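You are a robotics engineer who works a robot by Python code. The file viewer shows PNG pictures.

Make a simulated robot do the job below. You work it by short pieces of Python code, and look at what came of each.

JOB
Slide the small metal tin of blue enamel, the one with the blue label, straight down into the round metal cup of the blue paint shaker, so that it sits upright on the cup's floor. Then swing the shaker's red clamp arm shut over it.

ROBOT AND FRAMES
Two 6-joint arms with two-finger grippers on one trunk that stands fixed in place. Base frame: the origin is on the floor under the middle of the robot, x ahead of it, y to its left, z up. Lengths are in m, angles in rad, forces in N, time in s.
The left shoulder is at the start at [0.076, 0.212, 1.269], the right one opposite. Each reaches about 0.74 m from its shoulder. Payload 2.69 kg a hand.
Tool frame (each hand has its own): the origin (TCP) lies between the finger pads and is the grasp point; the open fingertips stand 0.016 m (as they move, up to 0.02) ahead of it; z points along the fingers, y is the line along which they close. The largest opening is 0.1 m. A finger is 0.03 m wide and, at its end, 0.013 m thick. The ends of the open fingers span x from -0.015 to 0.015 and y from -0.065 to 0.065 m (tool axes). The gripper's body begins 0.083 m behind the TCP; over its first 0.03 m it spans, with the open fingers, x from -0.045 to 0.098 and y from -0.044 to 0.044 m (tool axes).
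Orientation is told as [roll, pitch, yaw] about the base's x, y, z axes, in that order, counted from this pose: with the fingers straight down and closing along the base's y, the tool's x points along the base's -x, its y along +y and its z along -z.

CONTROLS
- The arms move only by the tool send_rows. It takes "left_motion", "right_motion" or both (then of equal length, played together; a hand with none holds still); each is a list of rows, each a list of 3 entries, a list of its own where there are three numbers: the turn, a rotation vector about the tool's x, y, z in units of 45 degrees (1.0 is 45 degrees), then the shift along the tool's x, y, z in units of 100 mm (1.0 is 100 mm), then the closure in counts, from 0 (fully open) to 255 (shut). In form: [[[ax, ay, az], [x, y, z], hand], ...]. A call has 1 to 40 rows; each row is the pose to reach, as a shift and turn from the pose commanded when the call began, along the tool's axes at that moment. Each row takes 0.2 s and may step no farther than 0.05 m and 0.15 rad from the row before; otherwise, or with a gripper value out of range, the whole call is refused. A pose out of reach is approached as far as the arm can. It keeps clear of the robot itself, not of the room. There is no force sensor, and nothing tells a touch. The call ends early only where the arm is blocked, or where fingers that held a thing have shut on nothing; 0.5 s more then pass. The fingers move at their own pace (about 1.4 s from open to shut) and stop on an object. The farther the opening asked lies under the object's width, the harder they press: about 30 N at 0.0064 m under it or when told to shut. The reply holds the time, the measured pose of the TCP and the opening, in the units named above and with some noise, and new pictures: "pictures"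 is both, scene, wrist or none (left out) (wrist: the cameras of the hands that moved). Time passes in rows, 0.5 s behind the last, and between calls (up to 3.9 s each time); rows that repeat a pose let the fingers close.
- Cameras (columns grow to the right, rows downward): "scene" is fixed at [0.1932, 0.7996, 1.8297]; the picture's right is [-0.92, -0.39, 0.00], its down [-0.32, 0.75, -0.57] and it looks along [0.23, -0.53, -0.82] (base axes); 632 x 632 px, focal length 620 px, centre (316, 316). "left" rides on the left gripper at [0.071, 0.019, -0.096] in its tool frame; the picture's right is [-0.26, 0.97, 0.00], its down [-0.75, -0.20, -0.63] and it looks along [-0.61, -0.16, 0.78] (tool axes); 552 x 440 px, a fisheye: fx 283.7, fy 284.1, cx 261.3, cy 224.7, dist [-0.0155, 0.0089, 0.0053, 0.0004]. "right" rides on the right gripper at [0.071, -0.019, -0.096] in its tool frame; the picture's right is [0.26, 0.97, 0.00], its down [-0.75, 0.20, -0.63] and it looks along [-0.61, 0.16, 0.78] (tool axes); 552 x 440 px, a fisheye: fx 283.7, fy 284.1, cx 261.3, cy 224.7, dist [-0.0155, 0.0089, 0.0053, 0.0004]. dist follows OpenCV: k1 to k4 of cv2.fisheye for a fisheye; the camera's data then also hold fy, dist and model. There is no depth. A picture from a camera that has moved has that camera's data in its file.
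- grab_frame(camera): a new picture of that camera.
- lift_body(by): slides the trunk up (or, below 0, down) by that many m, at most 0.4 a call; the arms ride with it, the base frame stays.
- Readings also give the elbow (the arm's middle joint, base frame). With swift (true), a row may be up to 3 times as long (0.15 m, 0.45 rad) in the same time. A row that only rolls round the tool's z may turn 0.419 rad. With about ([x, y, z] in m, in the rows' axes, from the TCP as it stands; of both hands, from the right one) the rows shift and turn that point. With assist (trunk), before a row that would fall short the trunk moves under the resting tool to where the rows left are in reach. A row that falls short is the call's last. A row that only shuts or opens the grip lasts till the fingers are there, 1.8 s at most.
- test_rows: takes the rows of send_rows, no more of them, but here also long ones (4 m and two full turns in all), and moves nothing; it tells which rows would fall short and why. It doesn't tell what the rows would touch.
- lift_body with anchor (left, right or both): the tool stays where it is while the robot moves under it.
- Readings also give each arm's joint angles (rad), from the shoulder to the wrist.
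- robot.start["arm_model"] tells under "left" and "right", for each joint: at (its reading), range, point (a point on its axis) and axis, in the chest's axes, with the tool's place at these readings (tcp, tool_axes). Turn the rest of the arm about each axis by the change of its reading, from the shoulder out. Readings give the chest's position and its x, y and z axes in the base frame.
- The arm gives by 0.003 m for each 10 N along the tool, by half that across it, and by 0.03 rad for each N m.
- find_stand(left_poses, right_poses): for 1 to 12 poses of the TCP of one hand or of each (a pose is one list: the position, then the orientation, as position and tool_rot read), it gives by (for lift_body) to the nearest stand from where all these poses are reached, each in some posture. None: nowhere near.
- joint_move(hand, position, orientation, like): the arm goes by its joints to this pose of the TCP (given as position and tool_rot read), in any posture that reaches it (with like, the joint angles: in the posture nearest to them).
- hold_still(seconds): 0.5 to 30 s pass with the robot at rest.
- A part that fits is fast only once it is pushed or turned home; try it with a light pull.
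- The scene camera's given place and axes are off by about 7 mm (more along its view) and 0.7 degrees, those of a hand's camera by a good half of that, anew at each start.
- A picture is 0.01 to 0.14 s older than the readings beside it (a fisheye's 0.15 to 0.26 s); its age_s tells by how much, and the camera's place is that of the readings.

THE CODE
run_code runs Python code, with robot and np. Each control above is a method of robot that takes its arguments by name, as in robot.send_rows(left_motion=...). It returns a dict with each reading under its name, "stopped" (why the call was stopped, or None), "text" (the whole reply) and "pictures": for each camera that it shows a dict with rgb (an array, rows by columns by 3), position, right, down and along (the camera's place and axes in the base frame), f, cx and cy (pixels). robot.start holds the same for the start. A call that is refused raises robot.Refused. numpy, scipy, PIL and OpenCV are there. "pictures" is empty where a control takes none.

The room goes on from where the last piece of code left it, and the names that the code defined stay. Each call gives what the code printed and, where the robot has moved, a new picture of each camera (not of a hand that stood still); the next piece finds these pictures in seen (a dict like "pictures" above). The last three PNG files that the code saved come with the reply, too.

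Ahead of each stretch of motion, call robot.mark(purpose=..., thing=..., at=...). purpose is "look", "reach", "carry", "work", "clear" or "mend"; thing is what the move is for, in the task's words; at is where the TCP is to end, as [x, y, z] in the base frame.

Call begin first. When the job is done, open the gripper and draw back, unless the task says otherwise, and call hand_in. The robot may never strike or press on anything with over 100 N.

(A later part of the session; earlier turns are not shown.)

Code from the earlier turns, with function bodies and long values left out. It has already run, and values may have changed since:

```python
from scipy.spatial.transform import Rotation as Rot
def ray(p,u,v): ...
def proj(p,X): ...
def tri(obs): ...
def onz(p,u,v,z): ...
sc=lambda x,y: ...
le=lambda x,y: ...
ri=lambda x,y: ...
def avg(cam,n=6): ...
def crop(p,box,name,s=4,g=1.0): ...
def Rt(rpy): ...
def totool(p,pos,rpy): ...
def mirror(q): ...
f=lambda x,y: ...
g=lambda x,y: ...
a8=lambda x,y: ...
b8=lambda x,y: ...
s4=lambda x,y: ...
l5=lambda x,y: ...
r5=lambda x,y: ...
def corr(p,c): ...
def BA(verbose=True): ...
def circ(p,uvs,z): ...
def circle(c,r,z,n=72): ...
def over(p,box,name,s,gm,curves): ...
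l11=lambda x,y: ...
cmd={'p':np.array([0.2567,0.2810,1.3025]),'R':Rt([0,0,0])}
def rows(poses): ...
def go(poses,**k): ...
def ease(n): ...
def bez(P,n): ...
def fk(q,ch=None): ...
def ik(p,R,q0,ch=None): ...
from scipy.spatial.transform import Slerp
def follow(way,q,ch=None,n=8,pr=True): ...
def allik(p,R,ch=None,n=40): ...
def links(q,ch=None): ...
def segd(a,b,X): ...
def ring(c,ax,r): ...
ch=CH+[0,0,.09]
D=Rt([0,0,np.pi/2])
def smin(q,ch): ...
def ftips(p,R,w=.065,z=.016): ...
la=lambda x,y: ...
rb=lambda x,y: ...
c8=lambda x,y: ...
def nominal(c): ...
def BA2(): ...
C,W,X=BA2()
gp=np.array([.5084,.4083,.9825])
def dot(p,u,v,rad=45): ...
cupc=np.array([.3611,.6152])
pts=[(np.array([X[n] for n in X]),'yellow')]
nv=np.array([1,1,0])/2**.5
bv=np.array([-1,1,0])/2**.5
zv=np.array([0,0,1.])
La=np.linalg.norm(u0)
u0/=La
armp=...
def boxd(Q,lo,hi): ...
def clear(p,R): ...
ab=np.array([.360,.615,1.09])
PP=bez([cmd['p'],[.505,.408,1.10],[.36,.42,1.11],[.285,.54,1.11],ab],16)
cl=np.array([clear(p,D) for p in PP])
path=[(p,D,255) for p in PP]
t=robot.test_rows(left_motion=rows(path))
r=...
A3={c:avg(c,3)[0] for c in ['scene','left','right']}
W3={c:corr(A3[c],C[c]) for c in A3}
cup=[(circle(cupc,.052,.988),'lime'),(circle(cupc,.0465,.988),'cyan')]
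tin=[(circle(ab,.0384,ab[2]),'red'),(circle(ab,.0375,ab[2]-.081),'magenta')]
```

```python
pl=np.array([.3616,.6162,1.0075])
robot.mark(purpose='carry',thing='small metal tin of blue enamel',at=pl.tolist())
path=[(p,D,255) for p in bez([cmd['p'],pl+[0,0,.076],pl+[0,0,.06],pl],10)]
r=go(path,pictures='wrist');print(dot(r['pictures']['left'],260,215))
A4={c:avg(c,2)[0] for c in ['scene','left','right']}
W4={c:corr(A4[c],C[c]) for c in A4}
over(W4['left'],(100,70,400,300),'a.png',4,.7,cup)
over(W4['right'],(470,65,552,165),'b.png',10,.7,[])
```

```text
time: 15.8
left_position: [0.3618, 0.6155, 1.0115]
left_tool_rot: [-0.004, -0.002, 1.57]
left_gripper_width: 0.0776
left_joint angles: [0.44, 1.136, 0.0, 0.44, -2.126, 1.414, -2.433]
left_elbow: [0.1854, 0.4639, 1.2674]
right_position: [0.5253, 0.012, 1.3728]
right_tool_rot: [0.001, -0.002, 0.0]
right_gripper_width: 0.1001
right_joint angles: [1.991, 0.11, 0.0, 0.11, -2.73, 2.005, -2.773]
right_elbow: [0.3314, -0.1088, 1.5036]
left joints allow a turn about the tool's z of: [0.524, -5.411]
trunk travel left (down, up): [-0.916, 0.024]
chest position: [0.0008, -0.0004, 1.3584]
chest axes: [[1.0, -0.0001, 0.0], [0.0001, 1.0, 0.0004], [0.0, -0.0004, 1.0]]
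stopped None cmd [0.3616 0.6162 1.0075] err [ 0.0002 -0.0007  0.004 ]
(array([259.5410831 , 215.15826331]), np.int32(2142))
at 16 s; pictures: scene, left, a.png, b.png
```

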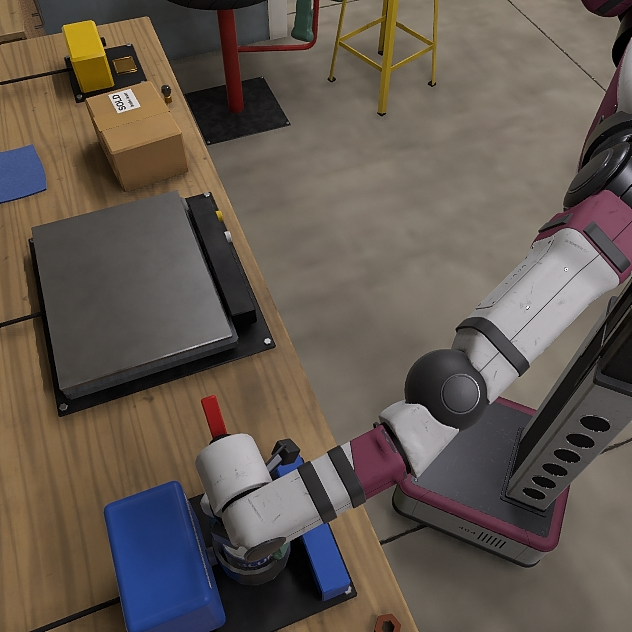

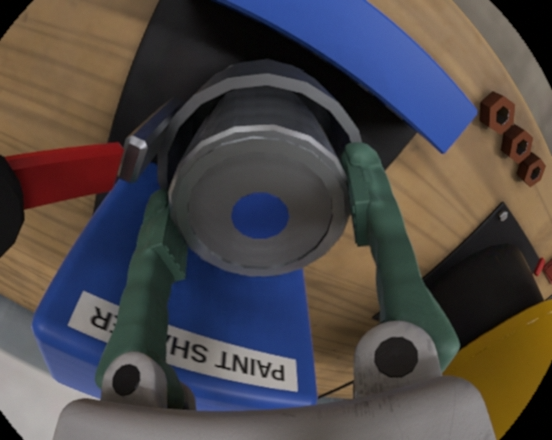

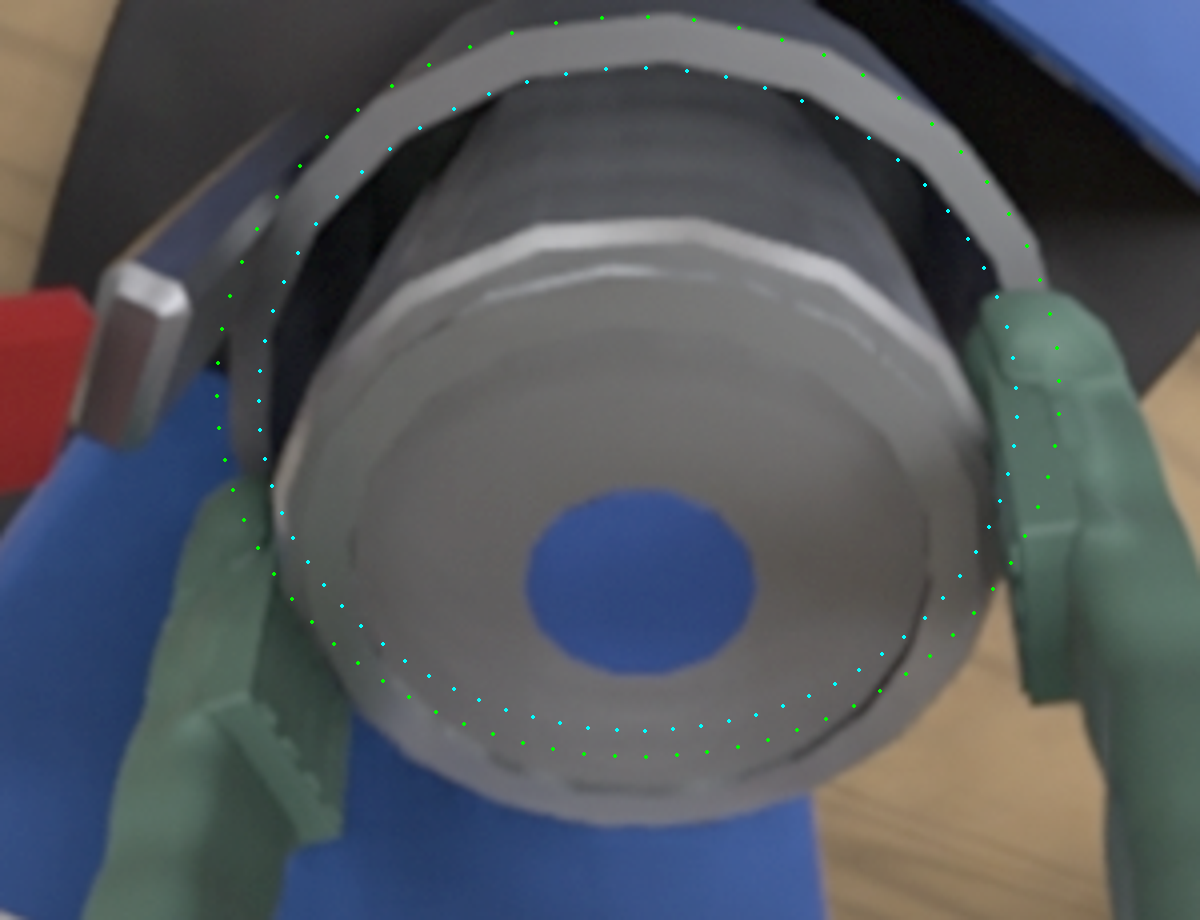

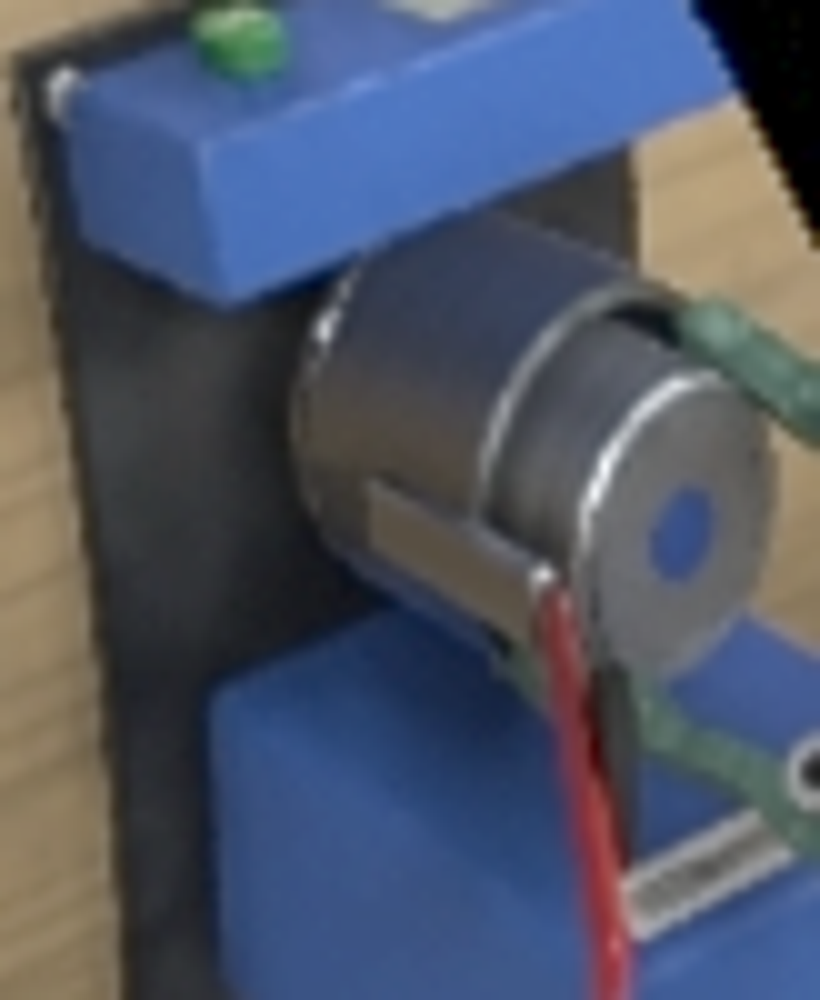

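```python
def onn(p,u,v,n):
    o,d=ray(p,u,v);Q=o+d*(n-o@nv)/(d@nv);return np.round([Q@bv,Q[2]],4)
l4=lambda x,y:(100+x/4-.5,70+y/4-.5);l3=lambda x,y:(150+x/6-.5,35+y/6-.5)
print('post top',tri([(W4['left'],*l4(128,352)),(W3['left'],*l3(176,443)),(W['S'],*a8(452,232))]))
print('root corner n-',tri([(W4['left'],*l4(78,290)),(W3['left'],*l3(152,368)),(W['S'],*a8(497,190)),(W['R1'],*rb(1003,553))]))
print('pad',tri([(W3['left'],82,116),(W['S'],*b8(436,886)),(W['L0'],*l5(706,868))]))
n0=.690;H=n0*nv+.123*bv+1.016*zv
tp=X['tip']-H;th0=np.arctan2(tp[2],tp@bv);La=np.hypot(tp[2],tp@bv);print(np.degrees(th0),La)
R135=Rt([0,0,np.radians(135)]);kb=np.array([-.0093,0,.0106])
def push(th,r=.122,off=.0105,al=None):
    u=np.cos(th)*bv+np.sin(th)*zv;m=-np.sin(th)*bv+np.cos(th)*zv
    if al is None: al=np.radians(30)*np.clip(th/th0,0,1)**1.5
    R=Rot.from_rotvec(nv*al).as_matrix()@R135
    return H+r*u+off*m-R@kb,R
ps,Rs=push(th0,off=.025)
p1=np.array([.3616,.6162,1.011])
PP=bez([p1,p1+[0,0,.13],p1+[0,0,.2]-.03*bv,ps+[0,0,.125]-.03*bv,ps+[0,0,.03]-.022*bv,ps],16)
sl=Slerp([0,1],Rot.from_matrix([D,Rs]))
ss=lambda x:(lambda t:t*t*(3-2*t))(np.clip(x,0,1))
tr=[(p,sl(ss((i-3)/11)).as_matrix(),20 if i<4 else 255) for i,p in enumerate(PP)]
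sw=[(*push(th),255) for th in np.linspace(th0,0,9)]
q=np.array(r['left_joint angles'])
for p,R,h in tr+sw:
    q,er=ik(p,R,q,ch);Q=(armp-p)@R
    print(p.round(3),q.round(2),round(er,4),smin(q,ch),np.round([boxd(Q,[-.015,-.062,-.083],[.015,.062,.02]),boxd(Q,[-.045,-.044,-.2],[.098,.044,-.083])],3))
print(robot.test_rows(left_motion=rows(tr+sw))['text'])
```

```text
post top (array([0.3996, 0.5757, 1.0154]), [np.float64(0.0005), np.float64(0.0009), np.float64(0.0009)])
root corner n- (array([0.3954, 0.5672, 1.024 ]), [np.float64(0.0012), np.float64(0.0003), np.float64(0.0011), np.float64(0.0009)])
pad (array([0.4238, 0.5519, 1.0734]), [np.float64(0.0004), np.float64(0.0003), np.float64(0.0005)])
127.80831645633394 0.1407195128800591
[0.362 0.616 1.014] [ 0.45  1.14  0.    0.43 -2.14  1.42 -2.44] 0.0 -0.0368 [0.016 0.019]
[0.362 0.616 1.024] [ 0.44  1.16  0.    0.47 -2.12  1.45 -2.41] 0.0 -0.0401 [0.016 0.026]
[0.362 0.616 1.041] [ 0.43  1.18  0.    0.53 -2.1   1.49 -2.38] 0.0 -0.0443 [0.018 0.04 ]
[0.364 0.614 1.062] [ 0.42  1.22  0.    0.59 -2.08  1.55 -2.34] 0.0 -0.0482 [0.027 0.05 ]
[0.367 0.611 1.089] [ 0.42  1.26  0.    0.67 -2.07  1.61 -2.27] 0.0 -0.0522 [0.028 0.06 ]
[0.374 0.604 1.117] [ 0.45  1.29  0.    0.76 -2.09  1.69 -2.15] 0.0 -0.0565 [0.035 0.074]
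[0.386 0.591 1.145] [ 0.52  1.3   0.    0.85 -2.17  1.78 -2.01] 0.0 -0.0609 [0.048 0.092]
[0.404 0.573 1.168] [ 0.63  1.26  0.    0.91 -2.3   1.9  -1.86] 0.0 -0.0655 [0.054 0.11 ]
[0.427 0.55  1.181] [ 0.75  1.17  0.    0.95 -2.48  2.   -1.73] 0.0 -0.0695 [0.043 0.123]
[0.45  0.527 1.182] [ 0.85  1.06  0.    0.94 -2.67  2.07 -1.62] 0.0 -0.0708 [0.031 0.13 ]
[0.469 0.507 1.171] [ 0.92  0.95  0.    0.88 -2.85  2.09 -1.52] 0.0 -0.067 [0.024 0.127]
[0.481 0.495 1.151] [ 0.97  0.86  0.    0.78 -2.98  2.05 -1.43] 0.0 -0.0578 [0.012 0.115]
[0.484 0.492 1.129] [ 0.99  0.81  0.    0.68 -3.06  1.99 -1.36] 0.0 -0.0468 [0.01  0.099]
[0.482 0.494 1.113] [ 1.    0.79  0.    0.59 -3.11  1.94 -1.31] 0.0 -0.0381 [0.016 0.085]
[0.479 0.497 1.104] [ 1.    0.78  0.    0.56 -3.12  1.91 -1.29] 0.0 -0.0348 [0.017 0.075]
[0.477 0.499 1.102] [ 0.99  0.78  0.    0.56 -3.11  1.9  -1.29] 0.0 -0.035 [0.017 0.072]
[0.469 0.507 1.11 ] [ 0.95  0.82  0.    0.65 -3.08  1.96 -1.3 ] 0.0 -0.0437 [0.002 0.074]
[0.449 0.527 1.131] [ 0.85  0.94  0.    0.81 -2.88  2.02 -1.31] 0.0 -0.0611 [0.    0.079]
[0.426 0.55  1.143] [ 0.76  1.07  0.    0.87 -2.67  2.   -1.32] 0.0 -0.0662 [0.029 0.081]
[0.401 0.574 1.146] [ 0.66  1.18  0.    0.87 -2.47  1.93 -1.34] 0.0 -0.0647 [0.048 0.079]
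[0.377 0.598 1.139] [ 0.56  1.27  0.    0.82 -2.3   1.83 -1.39] 0.0 -0.0601 [0.069 0.076]
[0.356 0.62  1.123] [ 0.46  1.32  0.    0.74 -2.16  1.72 -1.47] 0.0 -0.0542 [0.083 0.079]
[0.339 0.637 1.099] [ 0.39  1.32  0.    0.63 -2.07  1.62 -1.57] 0.0 -0.0475 [0.095 0.086]
[0.327 0.649 1.07 ] [ 0.38  1.29  0.    0.49 -2.04  1.52 -1.69] 0.0 -0.039 [0.093 0.079]
[0.321 0.655 1.037] [ 0.43  1.23  0.    0.31 -2.06  1.42 -1.81] 0.0 -0.0262 [0.093 0.066]
left hand would fall short: row 10, 11, 12, 13, 14, 15, 16, 17, 18 (row 10: joint 5 at its end (1 is at the shoulder); short by 0.031 m and 0.122 rad; another posture of the arm reaches the last pose; with assist the robot looks for a place from which the rows are in reach)
at 16 s; pictures: scene
```

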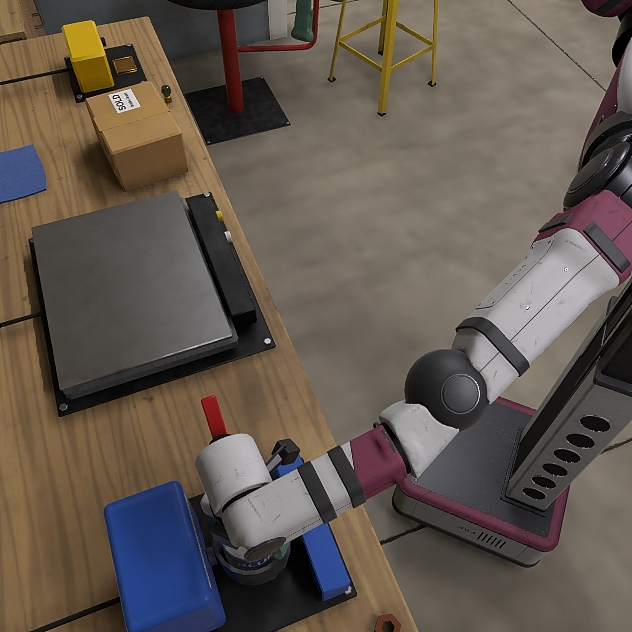

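```python
def push(th,r=.124,off=.0105,A=22,B=22):
    u=np.cos(th)*bv+np.sin(th)*zv;m=-np.sin(th)*bv+np.cos(th)*zv;s=np.clip(th/th0,0,1)
    al=np.radians(A)*s**1.5;be=np.radians(5+(B-5)*s)
    R=Rot.from_rotvec(nv*al).as_matrix()@Rot.from_rotvec(-bv*be).as_matrix()@R135
    return H+r*u+off*m-R@kb,R
qn=np.array(r['left_joint angles'])
for A in [12,18,24]:
  for B in [12,20,30]:
    p,R=push(th0,off=.025,A=A,B=B);q,_=ik(p,R,np.array([.9,.8,0,.8,-2.8,1.9,-1.3]),ch);q2,_=ik(p+[0,0,.06],R,q,ch);print(A,B,R[:,2].round(2),q.round(2),q2.round(2))
```

```text
12 12 [ 0.    0.29 -0.96] [ 0.65  0.96  0.    1.12 -2.6   1.84 -1.09] [ 0.74  1.03  0.    1.15 -2.57  1.98 -1.1 ]
12 20 [ 0.1   0.38 -0.92] [ 0.54  0.98  0.    1.31 -2.61  1.79 -1.  ] [ 0.64  1.06  0.    1.34 -2.55  1.92 -1.01]
12 30 [ 0.23  0.48 -0.85] [ 0.43  0.99  0.    1.51 -2.67  1.71 -0.9 ] [ 0.53  1.08  0.    1.54 -2.58  1.84 -0.91]
18 12 [-0.07  0.36 -0.93] [ 0.69  0.91  0.    1.11 -2.75  1.91 -1.13] [ 0.78  0.97  0.    1.15 -2.73  2.04 -1.16]
18 20 [ 0.04  0.45 -0.89] [ 0.59  0.92  0.    1.3  -2.76  1.87 -1.05] [ 0.68  1.    0.    1.34 -2.71  2.   -1.08]
18 30 [ 0.16  0.54 -0.82] [ 0.47  0.93  0.    1.51 -2.81  1.8  -0.97] [ 0.57  1.02  0.    1.54 -2.73  1.93 -0.99]
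24 12 [-0.13  0.43 -0.89] [ 0.73  0.85  0.    1.09 -2.91  1.96 -1.17] [ 0.81  0.92  0.    1.14 -2.89  2.09 -1.22]
24 20 [-0.03  0.51 -0.86] [ 0.62  0.86  0.    1.29 -2.91  1.93 -1.12] [ 0.71  0.93  0.    1.34 -2.87  2.06 -1.16]
24 30 [ 0.1   0.6  -0.79] [ 0.5   0.87  0.    1.5  -2.96  1.87 -1.06] [ 0.6   0.95  0.    1.54 -2.88  2.   -1.09]
at 16 s; pictures: none, as the robot has not moved
```

```python
_push=push
def push(th,r=.124,off=.0105):
    p,R=_push(th,r,off,A=18,B=22);return p+nv*.002*np.clip(th/th0,0,1),R
ps,Rs=push(th0,off=.024)
PP=bez([p1,p1+[0,0,.13],p1+[0,0,.185]-.03*bv,ps+[0,0,.12]-.025*bv,ps+[0,0,.035]-.02*bv,ps],16)
sl=Slerp([0,1],Rot.from_matrix([D,Rs]))
tr=[(p,sl(ss((i-2.5)/11)).as_matrix(),20 if i<4 else 255) for i,p in enumerate(PP)]
sw=[(*push(th),255) for th in np.linspace(th0,0,9)]
q=qn;Rp=D
for p,R,h in tr+sw:
    q,er=ik(p,R,q,ch);Q=(armp-p)@R
    print(p.round(3),q.round(2),round(Rot.from_matrix(Rp.T@R).magnitude(),3),np.round([boxd(Q,[-.015,-.062,-.083],[.015,.062,.02]),boxd(Q,[-.045,-.044,-.2],[.098,.044,-.083])],3));Rp=R
path=[(p1,D,255),(p1,D,20)]+tr
t=robot.test_rows(left_motion=rows(path+sw));print(t['text'])
cmin=min(boxd((armp-p)@R,[-.015,-.062,-.083],[.015,.062,.02]) for p,R,h in tr)
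if 'every row' in t['text'] and cmin>.008:
    robot.mark(purpose='clear',thing='small metal tin of blue enamel',at=p1.tolist())
    r=go(path[:2])
    if r['left_gripper_width']>.086 and not r['stopped']:
        robot.mark(purpose='reach',thing="shaker's red clamp arm",at=ps.tolist())
        r=go(tr)
```

```text
[0.362 0.616 1.014] [ 0.45  1.14  0.    0.43 -2.14  1.42 -2.44] 0.0 [0.016 0.019]
[0.362 0.616 1.024] [ 0.44  1.15  0.    0.47 -2.12  1.45 -2.41] 0.0 [0.016 0.026]
[0.362 0.616 1.04 ] [ 0.43  1.18  0.    0.53 -2.1   1.49 -2.38] 0.0 [0.017 0.04 ]
[0.363 0.614 1.061] [ 0.41  1.22  0.    0.6  -2.08  1.54 -2.34] 0.005 [0.027 0.049]
[0.367 0.611 1.087] [ 0.39  1.27  0.    0.7  -2.04  1.59 -2.24] 0.039 [0.029 0.058]
[0.374 0.604 1.114] [ 0.37  1.32  0.    0.83 -2.01  1.62 -2.09] 0.07 [0.037 0.073]
[0.386 0.592 1.141] [ 0.38  1.35  0.    0.96 -2.02  1.66 -1.9 ] 0.094 [0.049 0.091]
[0.403 0.574 1.163] [ 0.44  1.34  0.    1.07 -2.08  1.72 -1.71] 0.109 [0.056 0.11 ]
[0.424 0.552 1.177] [ 0.52  1.29  0.    1.18 -2.2   1.79 -1.52] 0.117 [0.046 0.123]
[0.446 0.529 1.18 ] [ 0.59  1.2   0.    1.25 -2.35  1.87 -1.37] 0.117 [0.032 0.127]
[0.466 0.508 1.172] [ 0.64  1.1   0.    1.3  -2.51  1.92 -1.25] 0.109 [0.02  0.123]
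[0.478 0.496 1.154] [ 0.65  1.01  0.    1.33 -2.64  1.93 -1.16] 0.094 [0.007 0.11 ]
[0.481 0.492 1.133] [ 0.63  0.95  0.    1.34 -2.73  1.91 -1.09] 0.07 [0.01  0.093]
[0.479 0.494 1.118] [ 0.6   0.93  0.    1.34 -2.76  1.88 -1.05] 0.039 [0.012 0.079]
[0.476 0.497 1.109] [ 0.57  0.92  0.    1.34 -2.77  1.86 -1.04] 0.005 [0.012 0.07 ]
[0.475 0.498 1.106] [ 0.57  0.93  0.    1.34 -2.77  1.85 -1.04] 0.0 [0.011 0.067]
[0.468 0.505 1.114] [ 0.55  0.97  0.    1.36 -2.72  1.86 -1.04] 0.0 [0.    0.071]
[0.447 0.526 1.134] [ 0.51  1.11  0.    1.35 -2.52  1.82 -1.02] 0.068 [0.    0.082]
[0.424 0.549 1.146] [ 0.43  1.24  0.    1.31 -2.32  1.75 -1.04] 0.065 [0.028 0.088]
[0.399 0.574 1.149] [ 0.33  1.35  0.    1.24 -2.14  1.64 -1.08] 0.061 [0.048 0.088]
[0.375 0.598 1.141] [ 0.22  1.43  0.    1.15 -1.98  1.53 -1.17] 0.058 [0.068 0.085]
[0.354 0.62  1.125] [ 0.13  1.45  0.    1.03 -1.87  1.45 -1.28] 0.054 [0.084 0.086]
[0.336 0.638 1.101] [ 0.1   1.41  0.    0.9  -1.82  1.4  -1.41] 0.05 [0.096 0.091]
[0.325 0.65  1.071] [ 0.13  1.35  0.    0.75 -1.83  1.37 -1.54] 0.045 [0.094 0.082]
[0.319 0.655 1.037] [ 0.22  1.26  0.    0.57 -1.9   1.35 -1.67] 0.04 [0.095 0.066]
every row is in reach
at 16 s; pictures: scene
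```

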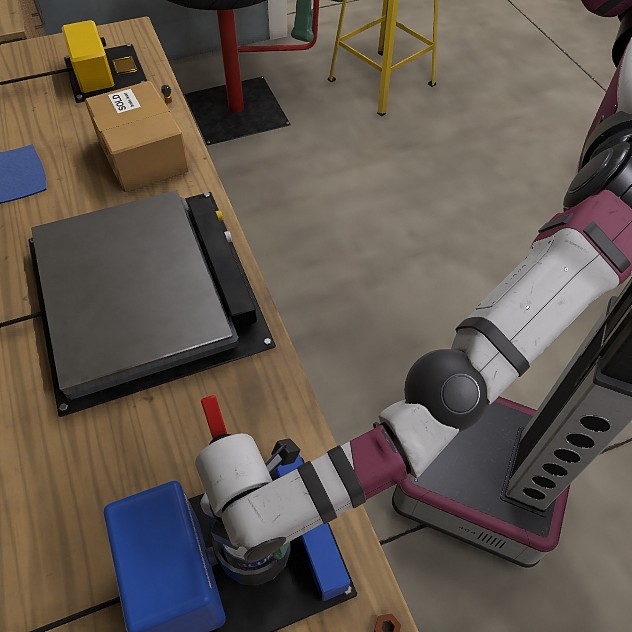

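```python
PP=bez([p1,p1+[0,0,.13],p1+[0,0,.19]-.03*bv,ps+[0,0,.125]-.035*bv,ps+[0,0,.04]-.036*bv,ps],16)
tr=[(p,sl(ss((i-2.5)/11)).as_matrix(),20 if i<4 else 255) for i,p in enumerate(PP)]
path=[(p1,D,255),(p1,D,20)]+tr
t=robot.test_rows(left_motion=rows(path+sw));print(t['text'])
cmin=min(boxd((armp-p)@R,[-.015,-.062,-.083],[.015,.062,.02]) for p,R,h in tr);print(cmin)
if 'every row' in t['text'] and cmin>.008:
    robot.mark(purpose='clear',thing='small metal tin of blue enamel',at=p1.tolist())
    r=go(path[:2])
    if r['left_gripper_width']>.086:
        robot.mark(purpose='reach',thing="shaker's red clamp arm",at=ps.tolist())
        r=go(tr)
```

```text
every row is in reach
0.011214141875089421
time: 16.9
left_position: [0.3607, 0.6173, 1.0124]
left_tool_rot: [-0.002, 0.0, 1.57]
left_gripper_width: 0.0922
left_joint angles: [0.429, 1.138, 0.0, 0.459, -2.119, 1.421, -2.423]
left_elbow: [0.1829, 0.4643, 1.2667]
right_position: [0.5261, 0.0128, 1.3739]
right_tool_rot: [0.001, -0.001, 0.0]
right_gripper_width: 0.1001
right_joint angles: [1.991, 0.11, 0.0, 0.11, -2.73, 2.005, -2.773]
right_elbow: [0.3314, -0.1088, 1.5036]
left joints allow a turn about the tool's z of: [0.524, -5.411]
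trunk travel left (down, up): [-0.916, 0.024]
chest position: [0.001, 0.0011, 1.3579]
chest axes: [[1.0, 0.0, -0.0002], [0.0, 1.0, -0.0004], [0.0002, 0.0004, 1.0]]
stopped None cmd [0.3616 0.6162 1.011 ] err [-0.0009  0.0011  0.0014]
time: 20.3
left_position: [0.4753, 0.4977, 1.1059]
left_tool_rot: [-0.382, -0.313, 2.356]
left_gripper_width: 0.0001
left_joint angles: [0.564, 0.93, 0.0, 1.349, -2.758, 1.855, -1.035]
left_elbow: [0.2274, 0.4268, 1.2362]
right_position: [0.5261, 0.0127, 1.3738]
right_tool_rot: [0.001, -0.001, 0.0]
right_gripper_width: 0.1001
right_joint angles: [1.991, 0.11, 0.0, 0.11, -2.73, 2.005, -2.773]
right_elbow: [0.3314, -0.1088, 1.5036]
left joints allow a turn about the tool's z of: [1.92, -4.014]
trunk travel left (down, up): [-0.916, 0.024]
chest position: [0.001, 0.0009, 1.3579]
chest axes: [[1.0, 0.0002, -0.0002], [-0.0002, 1.0, -0.0003], [0.0002, 0.0003, 1.0]]
stopped None cmd [0.4751 0.4979 1.1057] err [ 0.0002 -0.0002  0.0002]
at 20 s; pictures: scene, left
```

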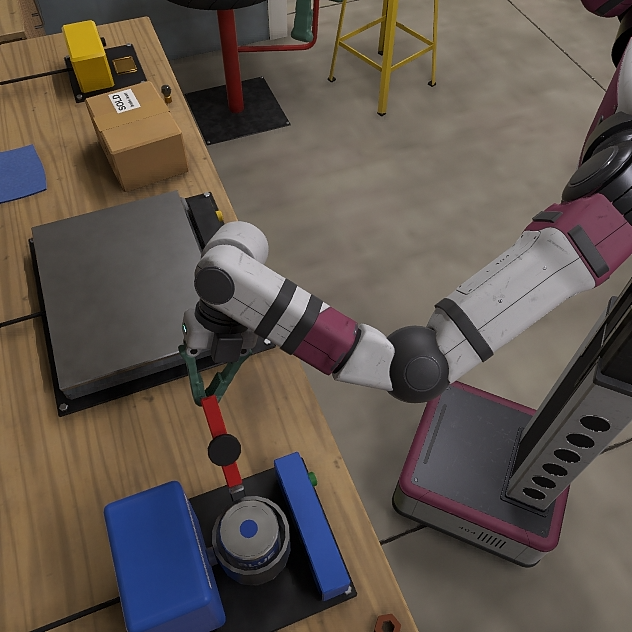

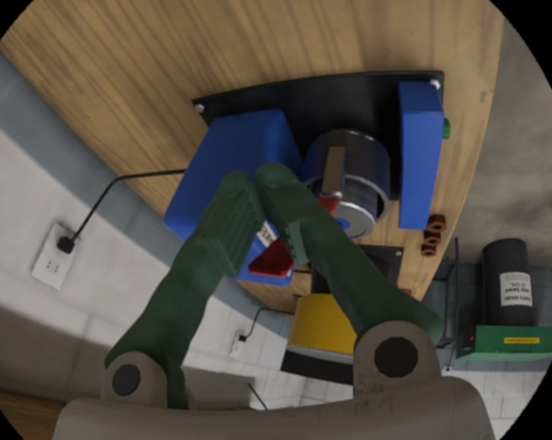

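```python
A5={c:avg(c,2)[0] for c in ['scene','left','right']}
W5={c:corr(A5[c],C[c]) for c in A5}
def armbox(th,L=La):
    u=np.cos(th)*bv+np.sin(th)*zv;m=-np.sin(th)*bv+np.cos(th)*zv
    return np.array([H+s*u+w*nv+t*m for s in np.linspace(0,L,15) for w in [-.0095,.0095] for t in [-.004,.004]])
bl=np.array([cmd['p']+cmd['R']@np.array([x,y,.0106]) for x in [-.0093,.0093] for y in [-.0065,.0065]])
over(W5['left'],(180,120,400,310),'a.png',5,.6,[(armbox(th0),'yellow'),(bl,'magenta')])
over(W5['scene'],(160,330,310,600),'b.png',4,.7,[(bl,'magenta')])
over(W5['right'],(440,65,552,215),'c.png',7,.7,[(armbox(th0),'yellow'),(bl,'magenta')])
print(tri([(W5['scene'],*dot(A5['scene'],249,528)[0]),(W4['left'],259.54,215.16)]))
```

```text
(array([0.361 , 0.6155, 1.0135]), [np.float64(0.0004), np.float64(0.0004)])
at 20 s; pictures: a.png, b.png, c.png
```

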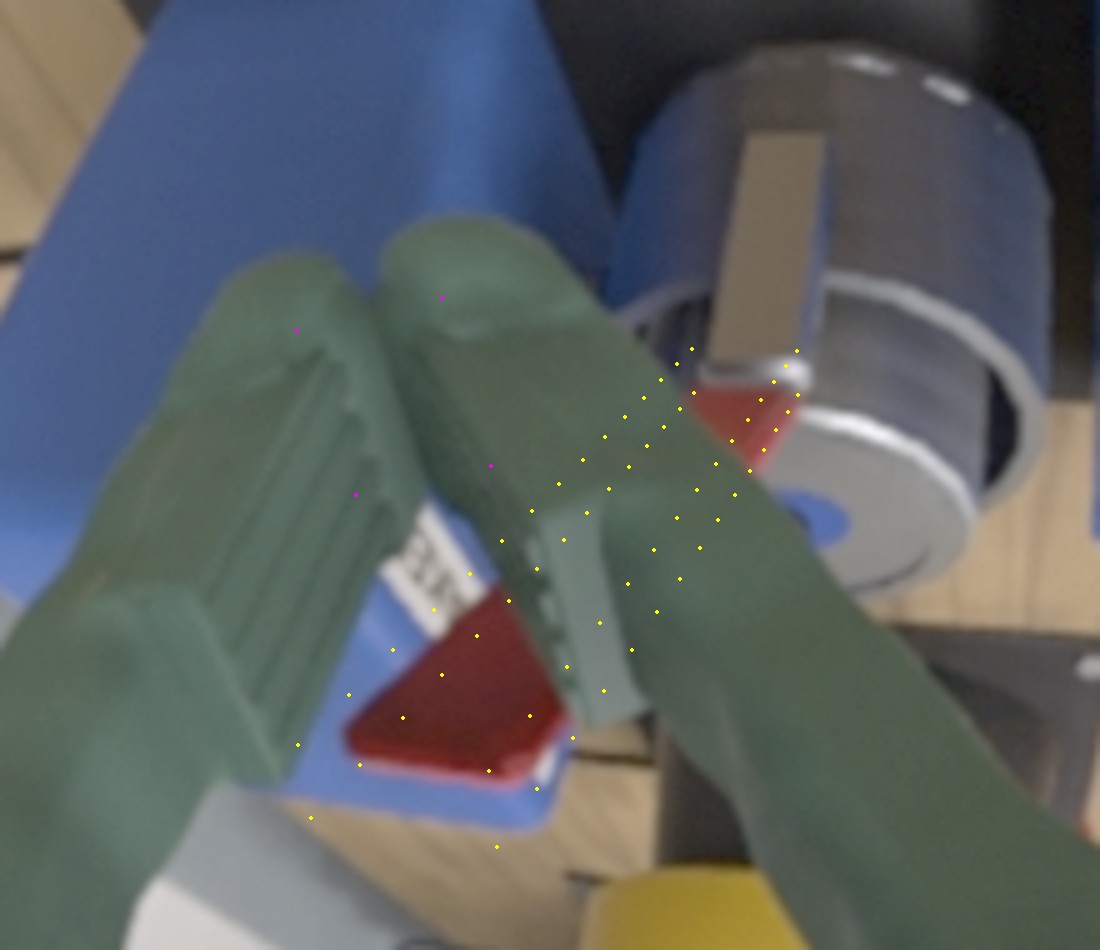

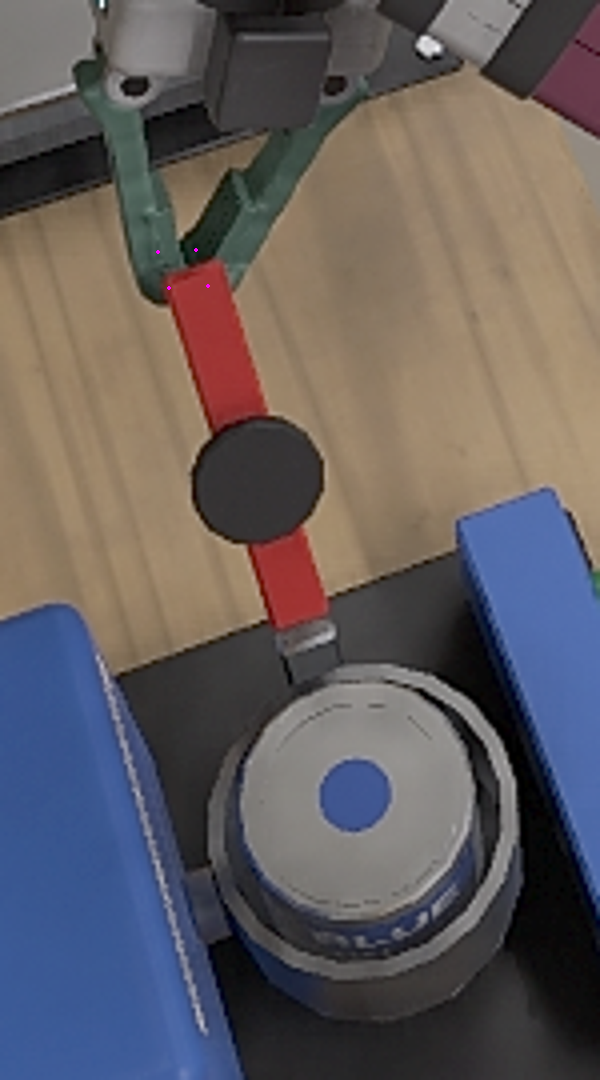

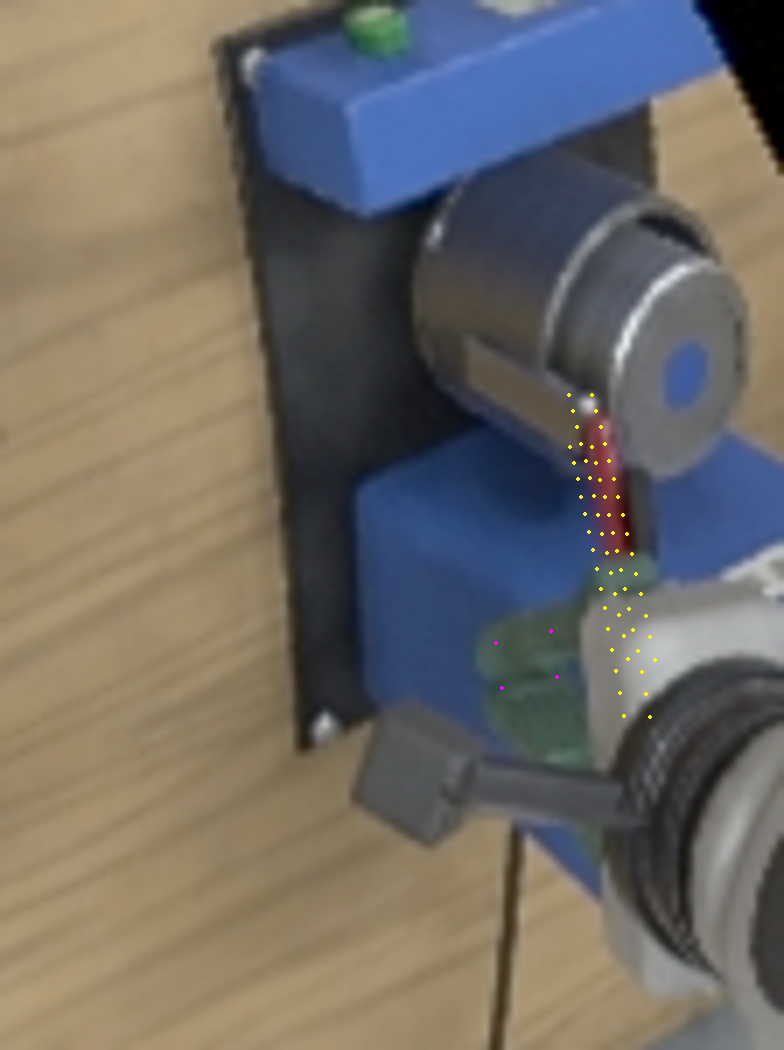

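```python
H=n0*nv+.120*bv+1.022*zv
ths=np.radians(134+(14-134)*ease(17))
sw=[(*push(th,r=.116,off=.0095),255) for th in ths]
print((sw[0][0]-cmd['p']).round(4),sw[-1][0].round(4))
robot.mark(purpose='work',thing="shaker's red clamp arm",at=push(0,r=.116,off=.0095)[0].tolist())
r=go(sw)
A6={c:avg(c,2)[0] for c in ['scene','left','right']}
W6={c:corr(A6[c],C[c]) for c in A6}
over(W6['right'],(460,65,552,175),'a.png',9,.7,[(armbox(np.radians(14),.133),'yellow'),(armbox(0,.133),'cyan')])
over(W6['left'],(150,0,400,230),'b.png',4,.7,[(armbox(np.radians(14),.133),'yellow'),(armbox(0,.133),'cyan')])
```

```text
[-0.0042  0.0042  0.0011] [0.331  0.6433 1.0697]
time: 24.1
left_position: [0.3314, 0.6431, 1.0698]
left_tool_rot: [-0.123, -0.014, 2.356]
left_gripper_width: 0.0001
left_joint angles: [0.136, 1.342, 0.0, 0.782, -1.841, 1.384, -1.508]
left_elbow: [0.1187, 0.49, 1.2993]
right_position: [0.5272, 0.0119, 1.372]
right_tool_rot: [0.001, -0.001, 0.0]
right_gripper_width: 0.1001
right_joint angles: [1.991, 0.11, 0.0, 0.11, -2.73, 2.004, -2.773]
right_elbow: [0.3314, -0.1088, 1.5036]
left joints allow a turn about the tool's z of: [1.396, -4.538]
trunk travel left (down, up): [-0.916, 0.024]
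chest position: [0.001, -0.0009, 1.3573]
chest axes: [[1.0, 0.0001, 0.0], [-0.0001, 1.0, 0.0003], [0.0, -0.0003, 1.0]]
stopped None cmd [0.331  0.6433 1.0697] err [ 0.0004 -0.0002  0.0001]
at 24 s; pictures: scene, left, a.png, b.png
```

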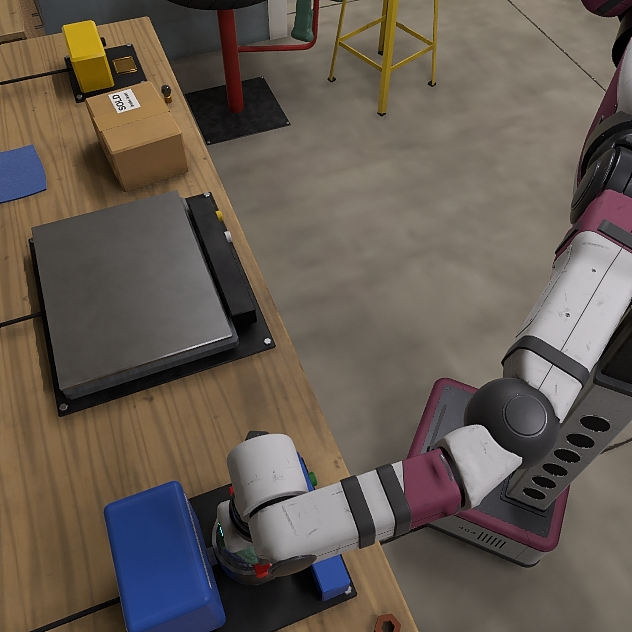

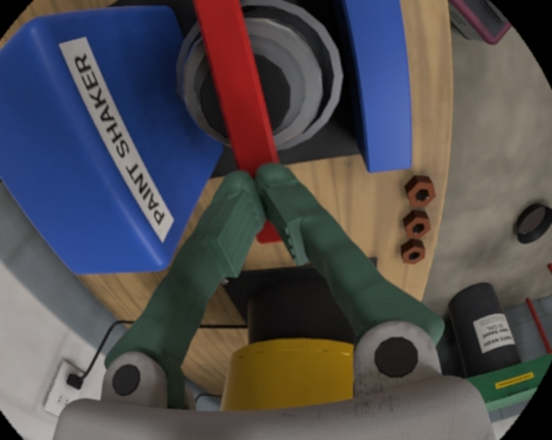

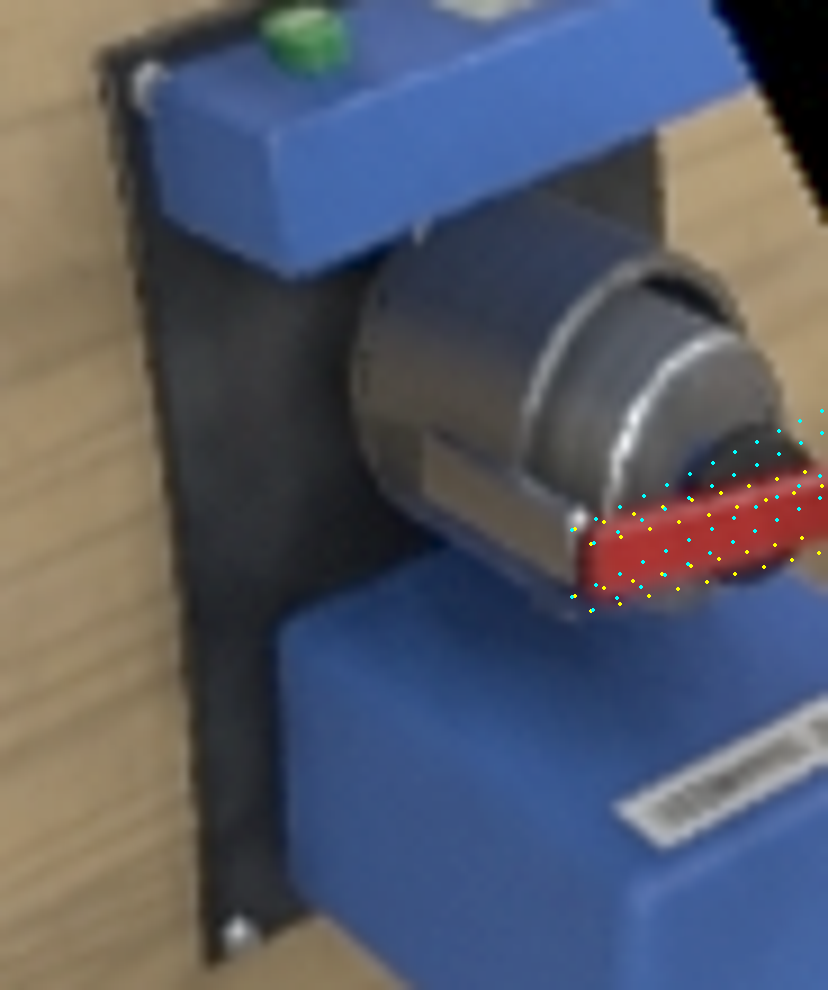

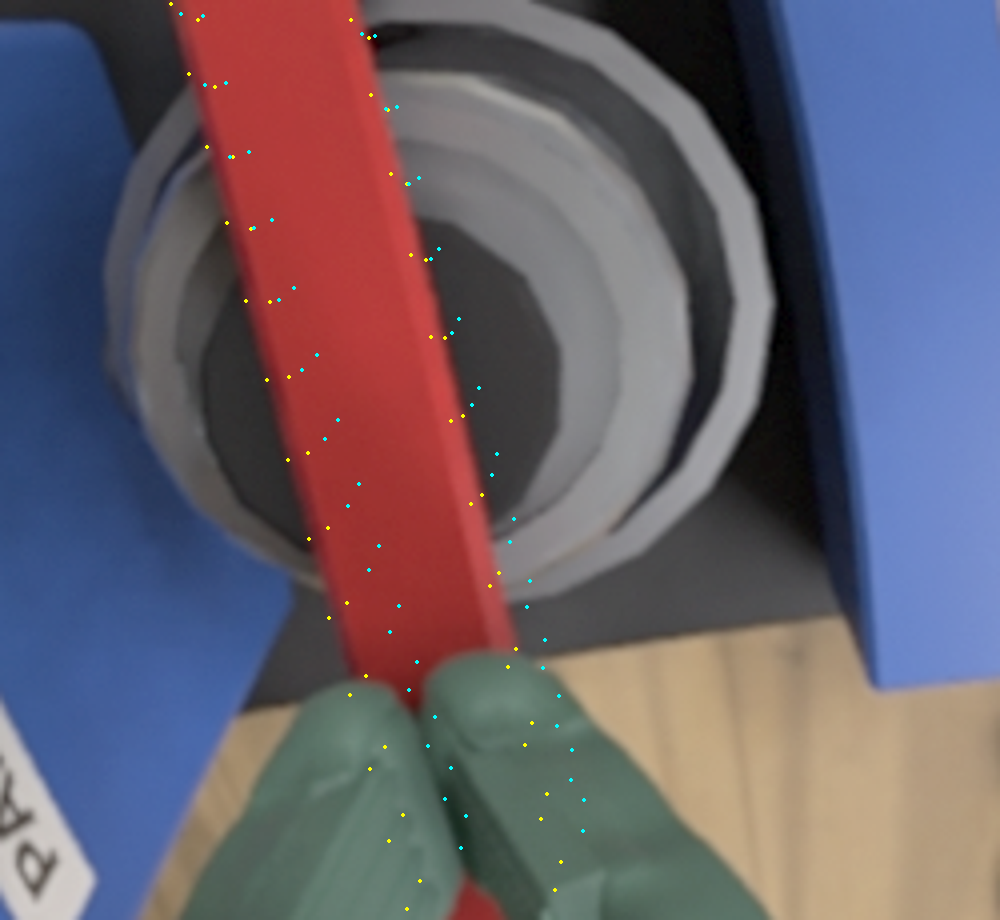

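```python
ths=np.radians(14+(-1.5-14)*ease(6))
r=go([(*push(th,r=.116,off=.0095),255) for th in ths])
A7={c:avg(c,2)[0] for c in ['scene','left','right']}
W7={c:corr(A7[c],C[c]) for c in A7}
over(W7['right'],(460,65,552,175),'a.png',9,.7,[(armbox(0,.133),'cyan')])
over(W7['left'],(150,0,400,230),'b.png',4,.7,[(armbox(0,.133),'cyan')])
```

```text
time: 25.6
left_position: [0.3257, 0.6465, 1.0463]
left_tool_rot: [-0.089, -0.007, 2.358]
left_gripper_width: 0.0001
left_joint angles: [0.208, 1.276, 0.0, 0.634, -1.902, 1.374, -1.613]
left_elbow: [0.133, 0.4811, 1.2826]
right_position: [0.5267, 0.0092, 1.3721]
right_tool_rot: [0.002, -0.002, 0.0]
right_gripper_width: 0.1001
right_joint angles: [1.991, 0.11, 0.0, 0.11, -2.73, 2.004, -2.773]
right_elbow: [0.3322, -0.1109, 1.4984]
left joints allow a turn about the tool's z of: [1.396, -4.538]
trunk travel left (down, up): [-0.916, 0.024]
chest position: [-0.0, -0.0024, 1.3585]
chest axes: [[1.0, 0.0, 0.0006], [0.0, 1.0, 0.0021], [-0.0006, -0.0021, 1.0]]
stopped None cmd [0.3268 0.6477 1.039 ] err [-0.0011 -0.0012  0.0073]
at 26 s; pictures: scene, left, a.png, b.png
```

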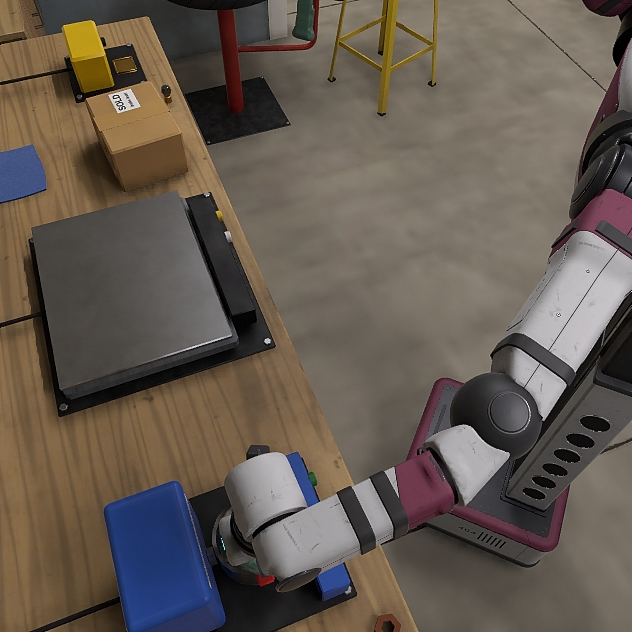

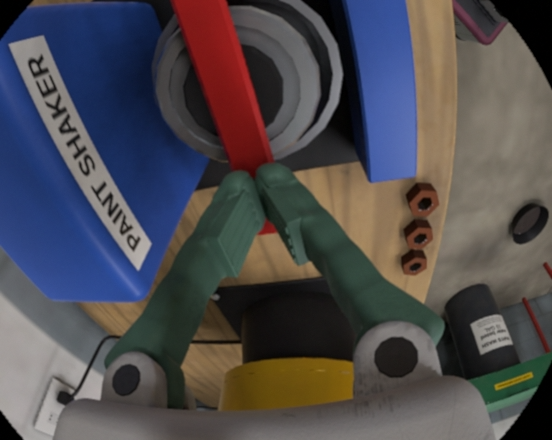

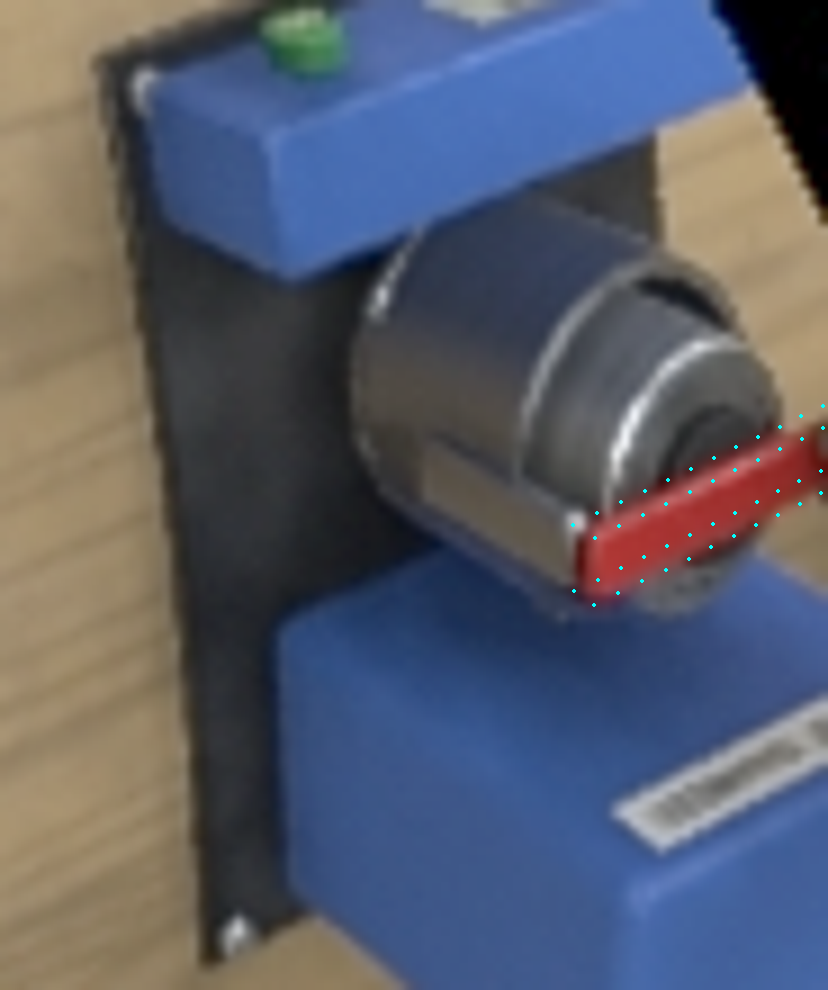

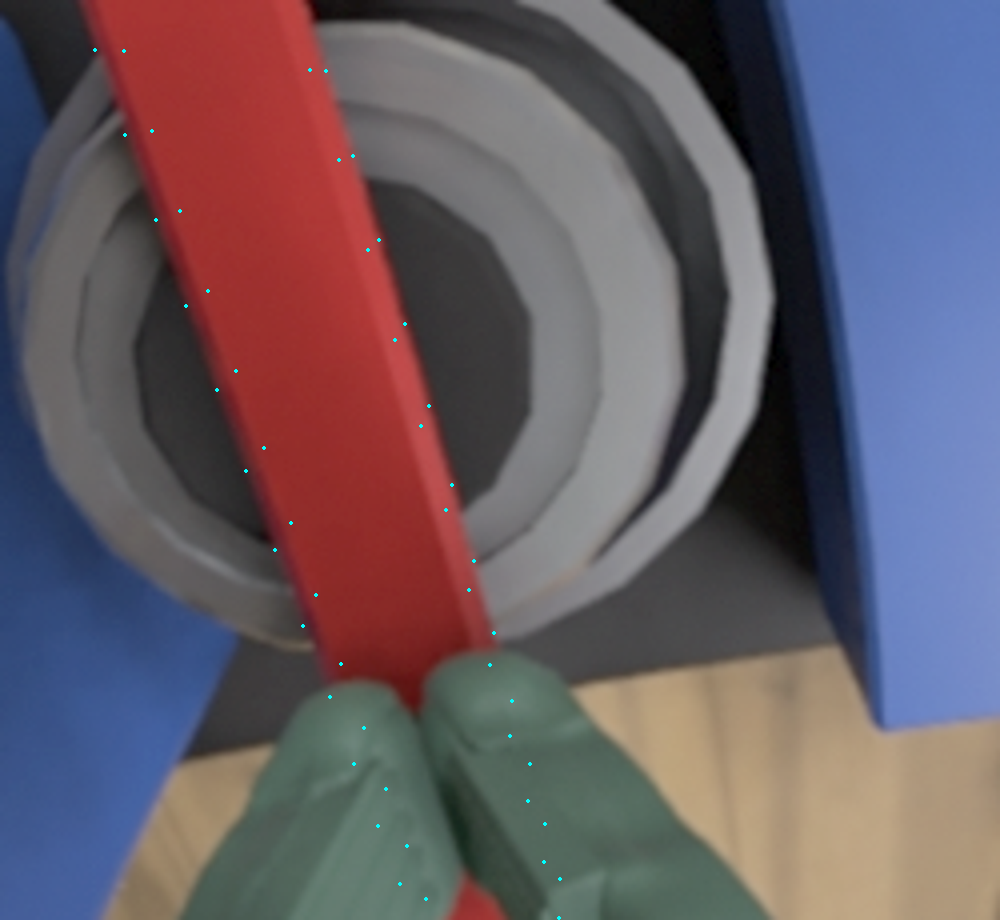

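```python
pe=np.array([.315,.51,1.14])
PP=bez([cmd['p'],cmd['p']+[0,0,.08],[.32,.59,1.14],pe],10)
path=[(p,cmd['R'],255 if i<3 else 0) for i,p in enumerate(PP)]
t=robot.test_rows(left_motion=rows(path));print(t['text'])
if 'every row' in t['text']:
    robot.mark(purpose='clear',thing="shaker's red clamp arm",at=pe.tolist())
    r=go(path)
    A8={c:avg(c,2)[0] for c in ['scene','left','right']}
    W8={c:corr(A8[c],C[c]) for c in A8}
    over(W8['scene'],(170,450,340,610),'a.png',6,.7,[(armbox(0,.133),'cyan')])
    over(W8['right'],(460,65,552,175),'b.png',8,.7,[(armbox(0,.133),'cyan')])
    over(W8['left'],(50,50,400,350),'c.png',3,.7,[(armbox(0,.133),'cyan')])
```

```text
left hand would fall short: row 9, 10 (row 9: the arm can't take that pose from this posture; short by 0.007 m and 0.0 rad; the last pose is in reach with the trunk moved by -0.25 m; with assist the robot looks for a place from which the rows are in reach)
at 26 s; pictures: scene
```

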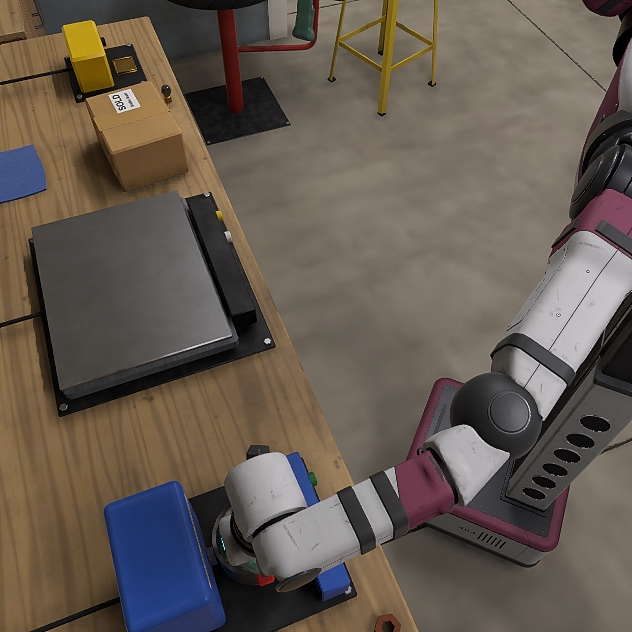

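```python
pe=np.array([.37,.50,1.125])
PP=bez([cmd['p'],cmd['p']+[0,0,.07],[.355,.59,1.125],pe],10)
path=[(p,cmd['R'],255 if i<3 else 0) for i,p in enumerate(PP)]
t=robot.test_rows(left_motion=rows(path));print(t['text'])
if 'every row' in t['text']:
    robot.mark(purpose='clear',thing="shaker's red clamp arm",at=pe.tolist())
    r=go(path)
    A8={c:avg(c,2)[0] for c in ['scene','left','right']}
    W8={c:corr(A8[c],C[c]) for c in A8}
    over(W8['scene'],(170,450,340,610),'a.png',6,.7,[(armbox(0,.133),'cyan')])
    over(W8['right'],(460,65,552,175),'b.png',8,.7,[(armbox(0,.133),'cyan')])
    over(W8['left'],(50,50,400,350),'c.png',3,.7,[(armbox(0,.133),'cyan')])
```

```text
every row is in reach
time: 28.4
left_position: [0.3691, 0.4988, 1.1259]
left_tool_rot: [-0.093, -0.002, 2.358]
left_gripper_width: 0.1
left_joint angles: [0.152, 1.389, 0.0, 1.431, -1.829, 1.621, -0.881]
left_elbow: [0.1218, 0.4929, 1.3104]
right_position: [0.5269, 0.014, 1.3723]
right_tool_rot: [0.001, -0.001, 0.0]
right_gripper_width: 0.1001
right_joint angles: [1.991, 0.11, 0.0, 0.11, -2.73, 2.004, -2.773]
right_elbow: [0.3342, -0.1099, 1.5021]
left joints allow a turn about the tool's z of: [2.094, -3.84]
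trunk travel left (down, up): [-0.916, 0.024]
chest position: [0.001, 0.0001, 1.3572]
chest axes: [[1.0, 0.0001, -0.0001], [-0.0001, 1.0, -0.0001], [0.0001, 0.0001, 1.0]]
stopped None cmd [0.37  0.5   1.125] err [-0.0009 -0.0012  0.0009]
at 28 s; pictures: scene, left, a.png, b.png, c.png
```

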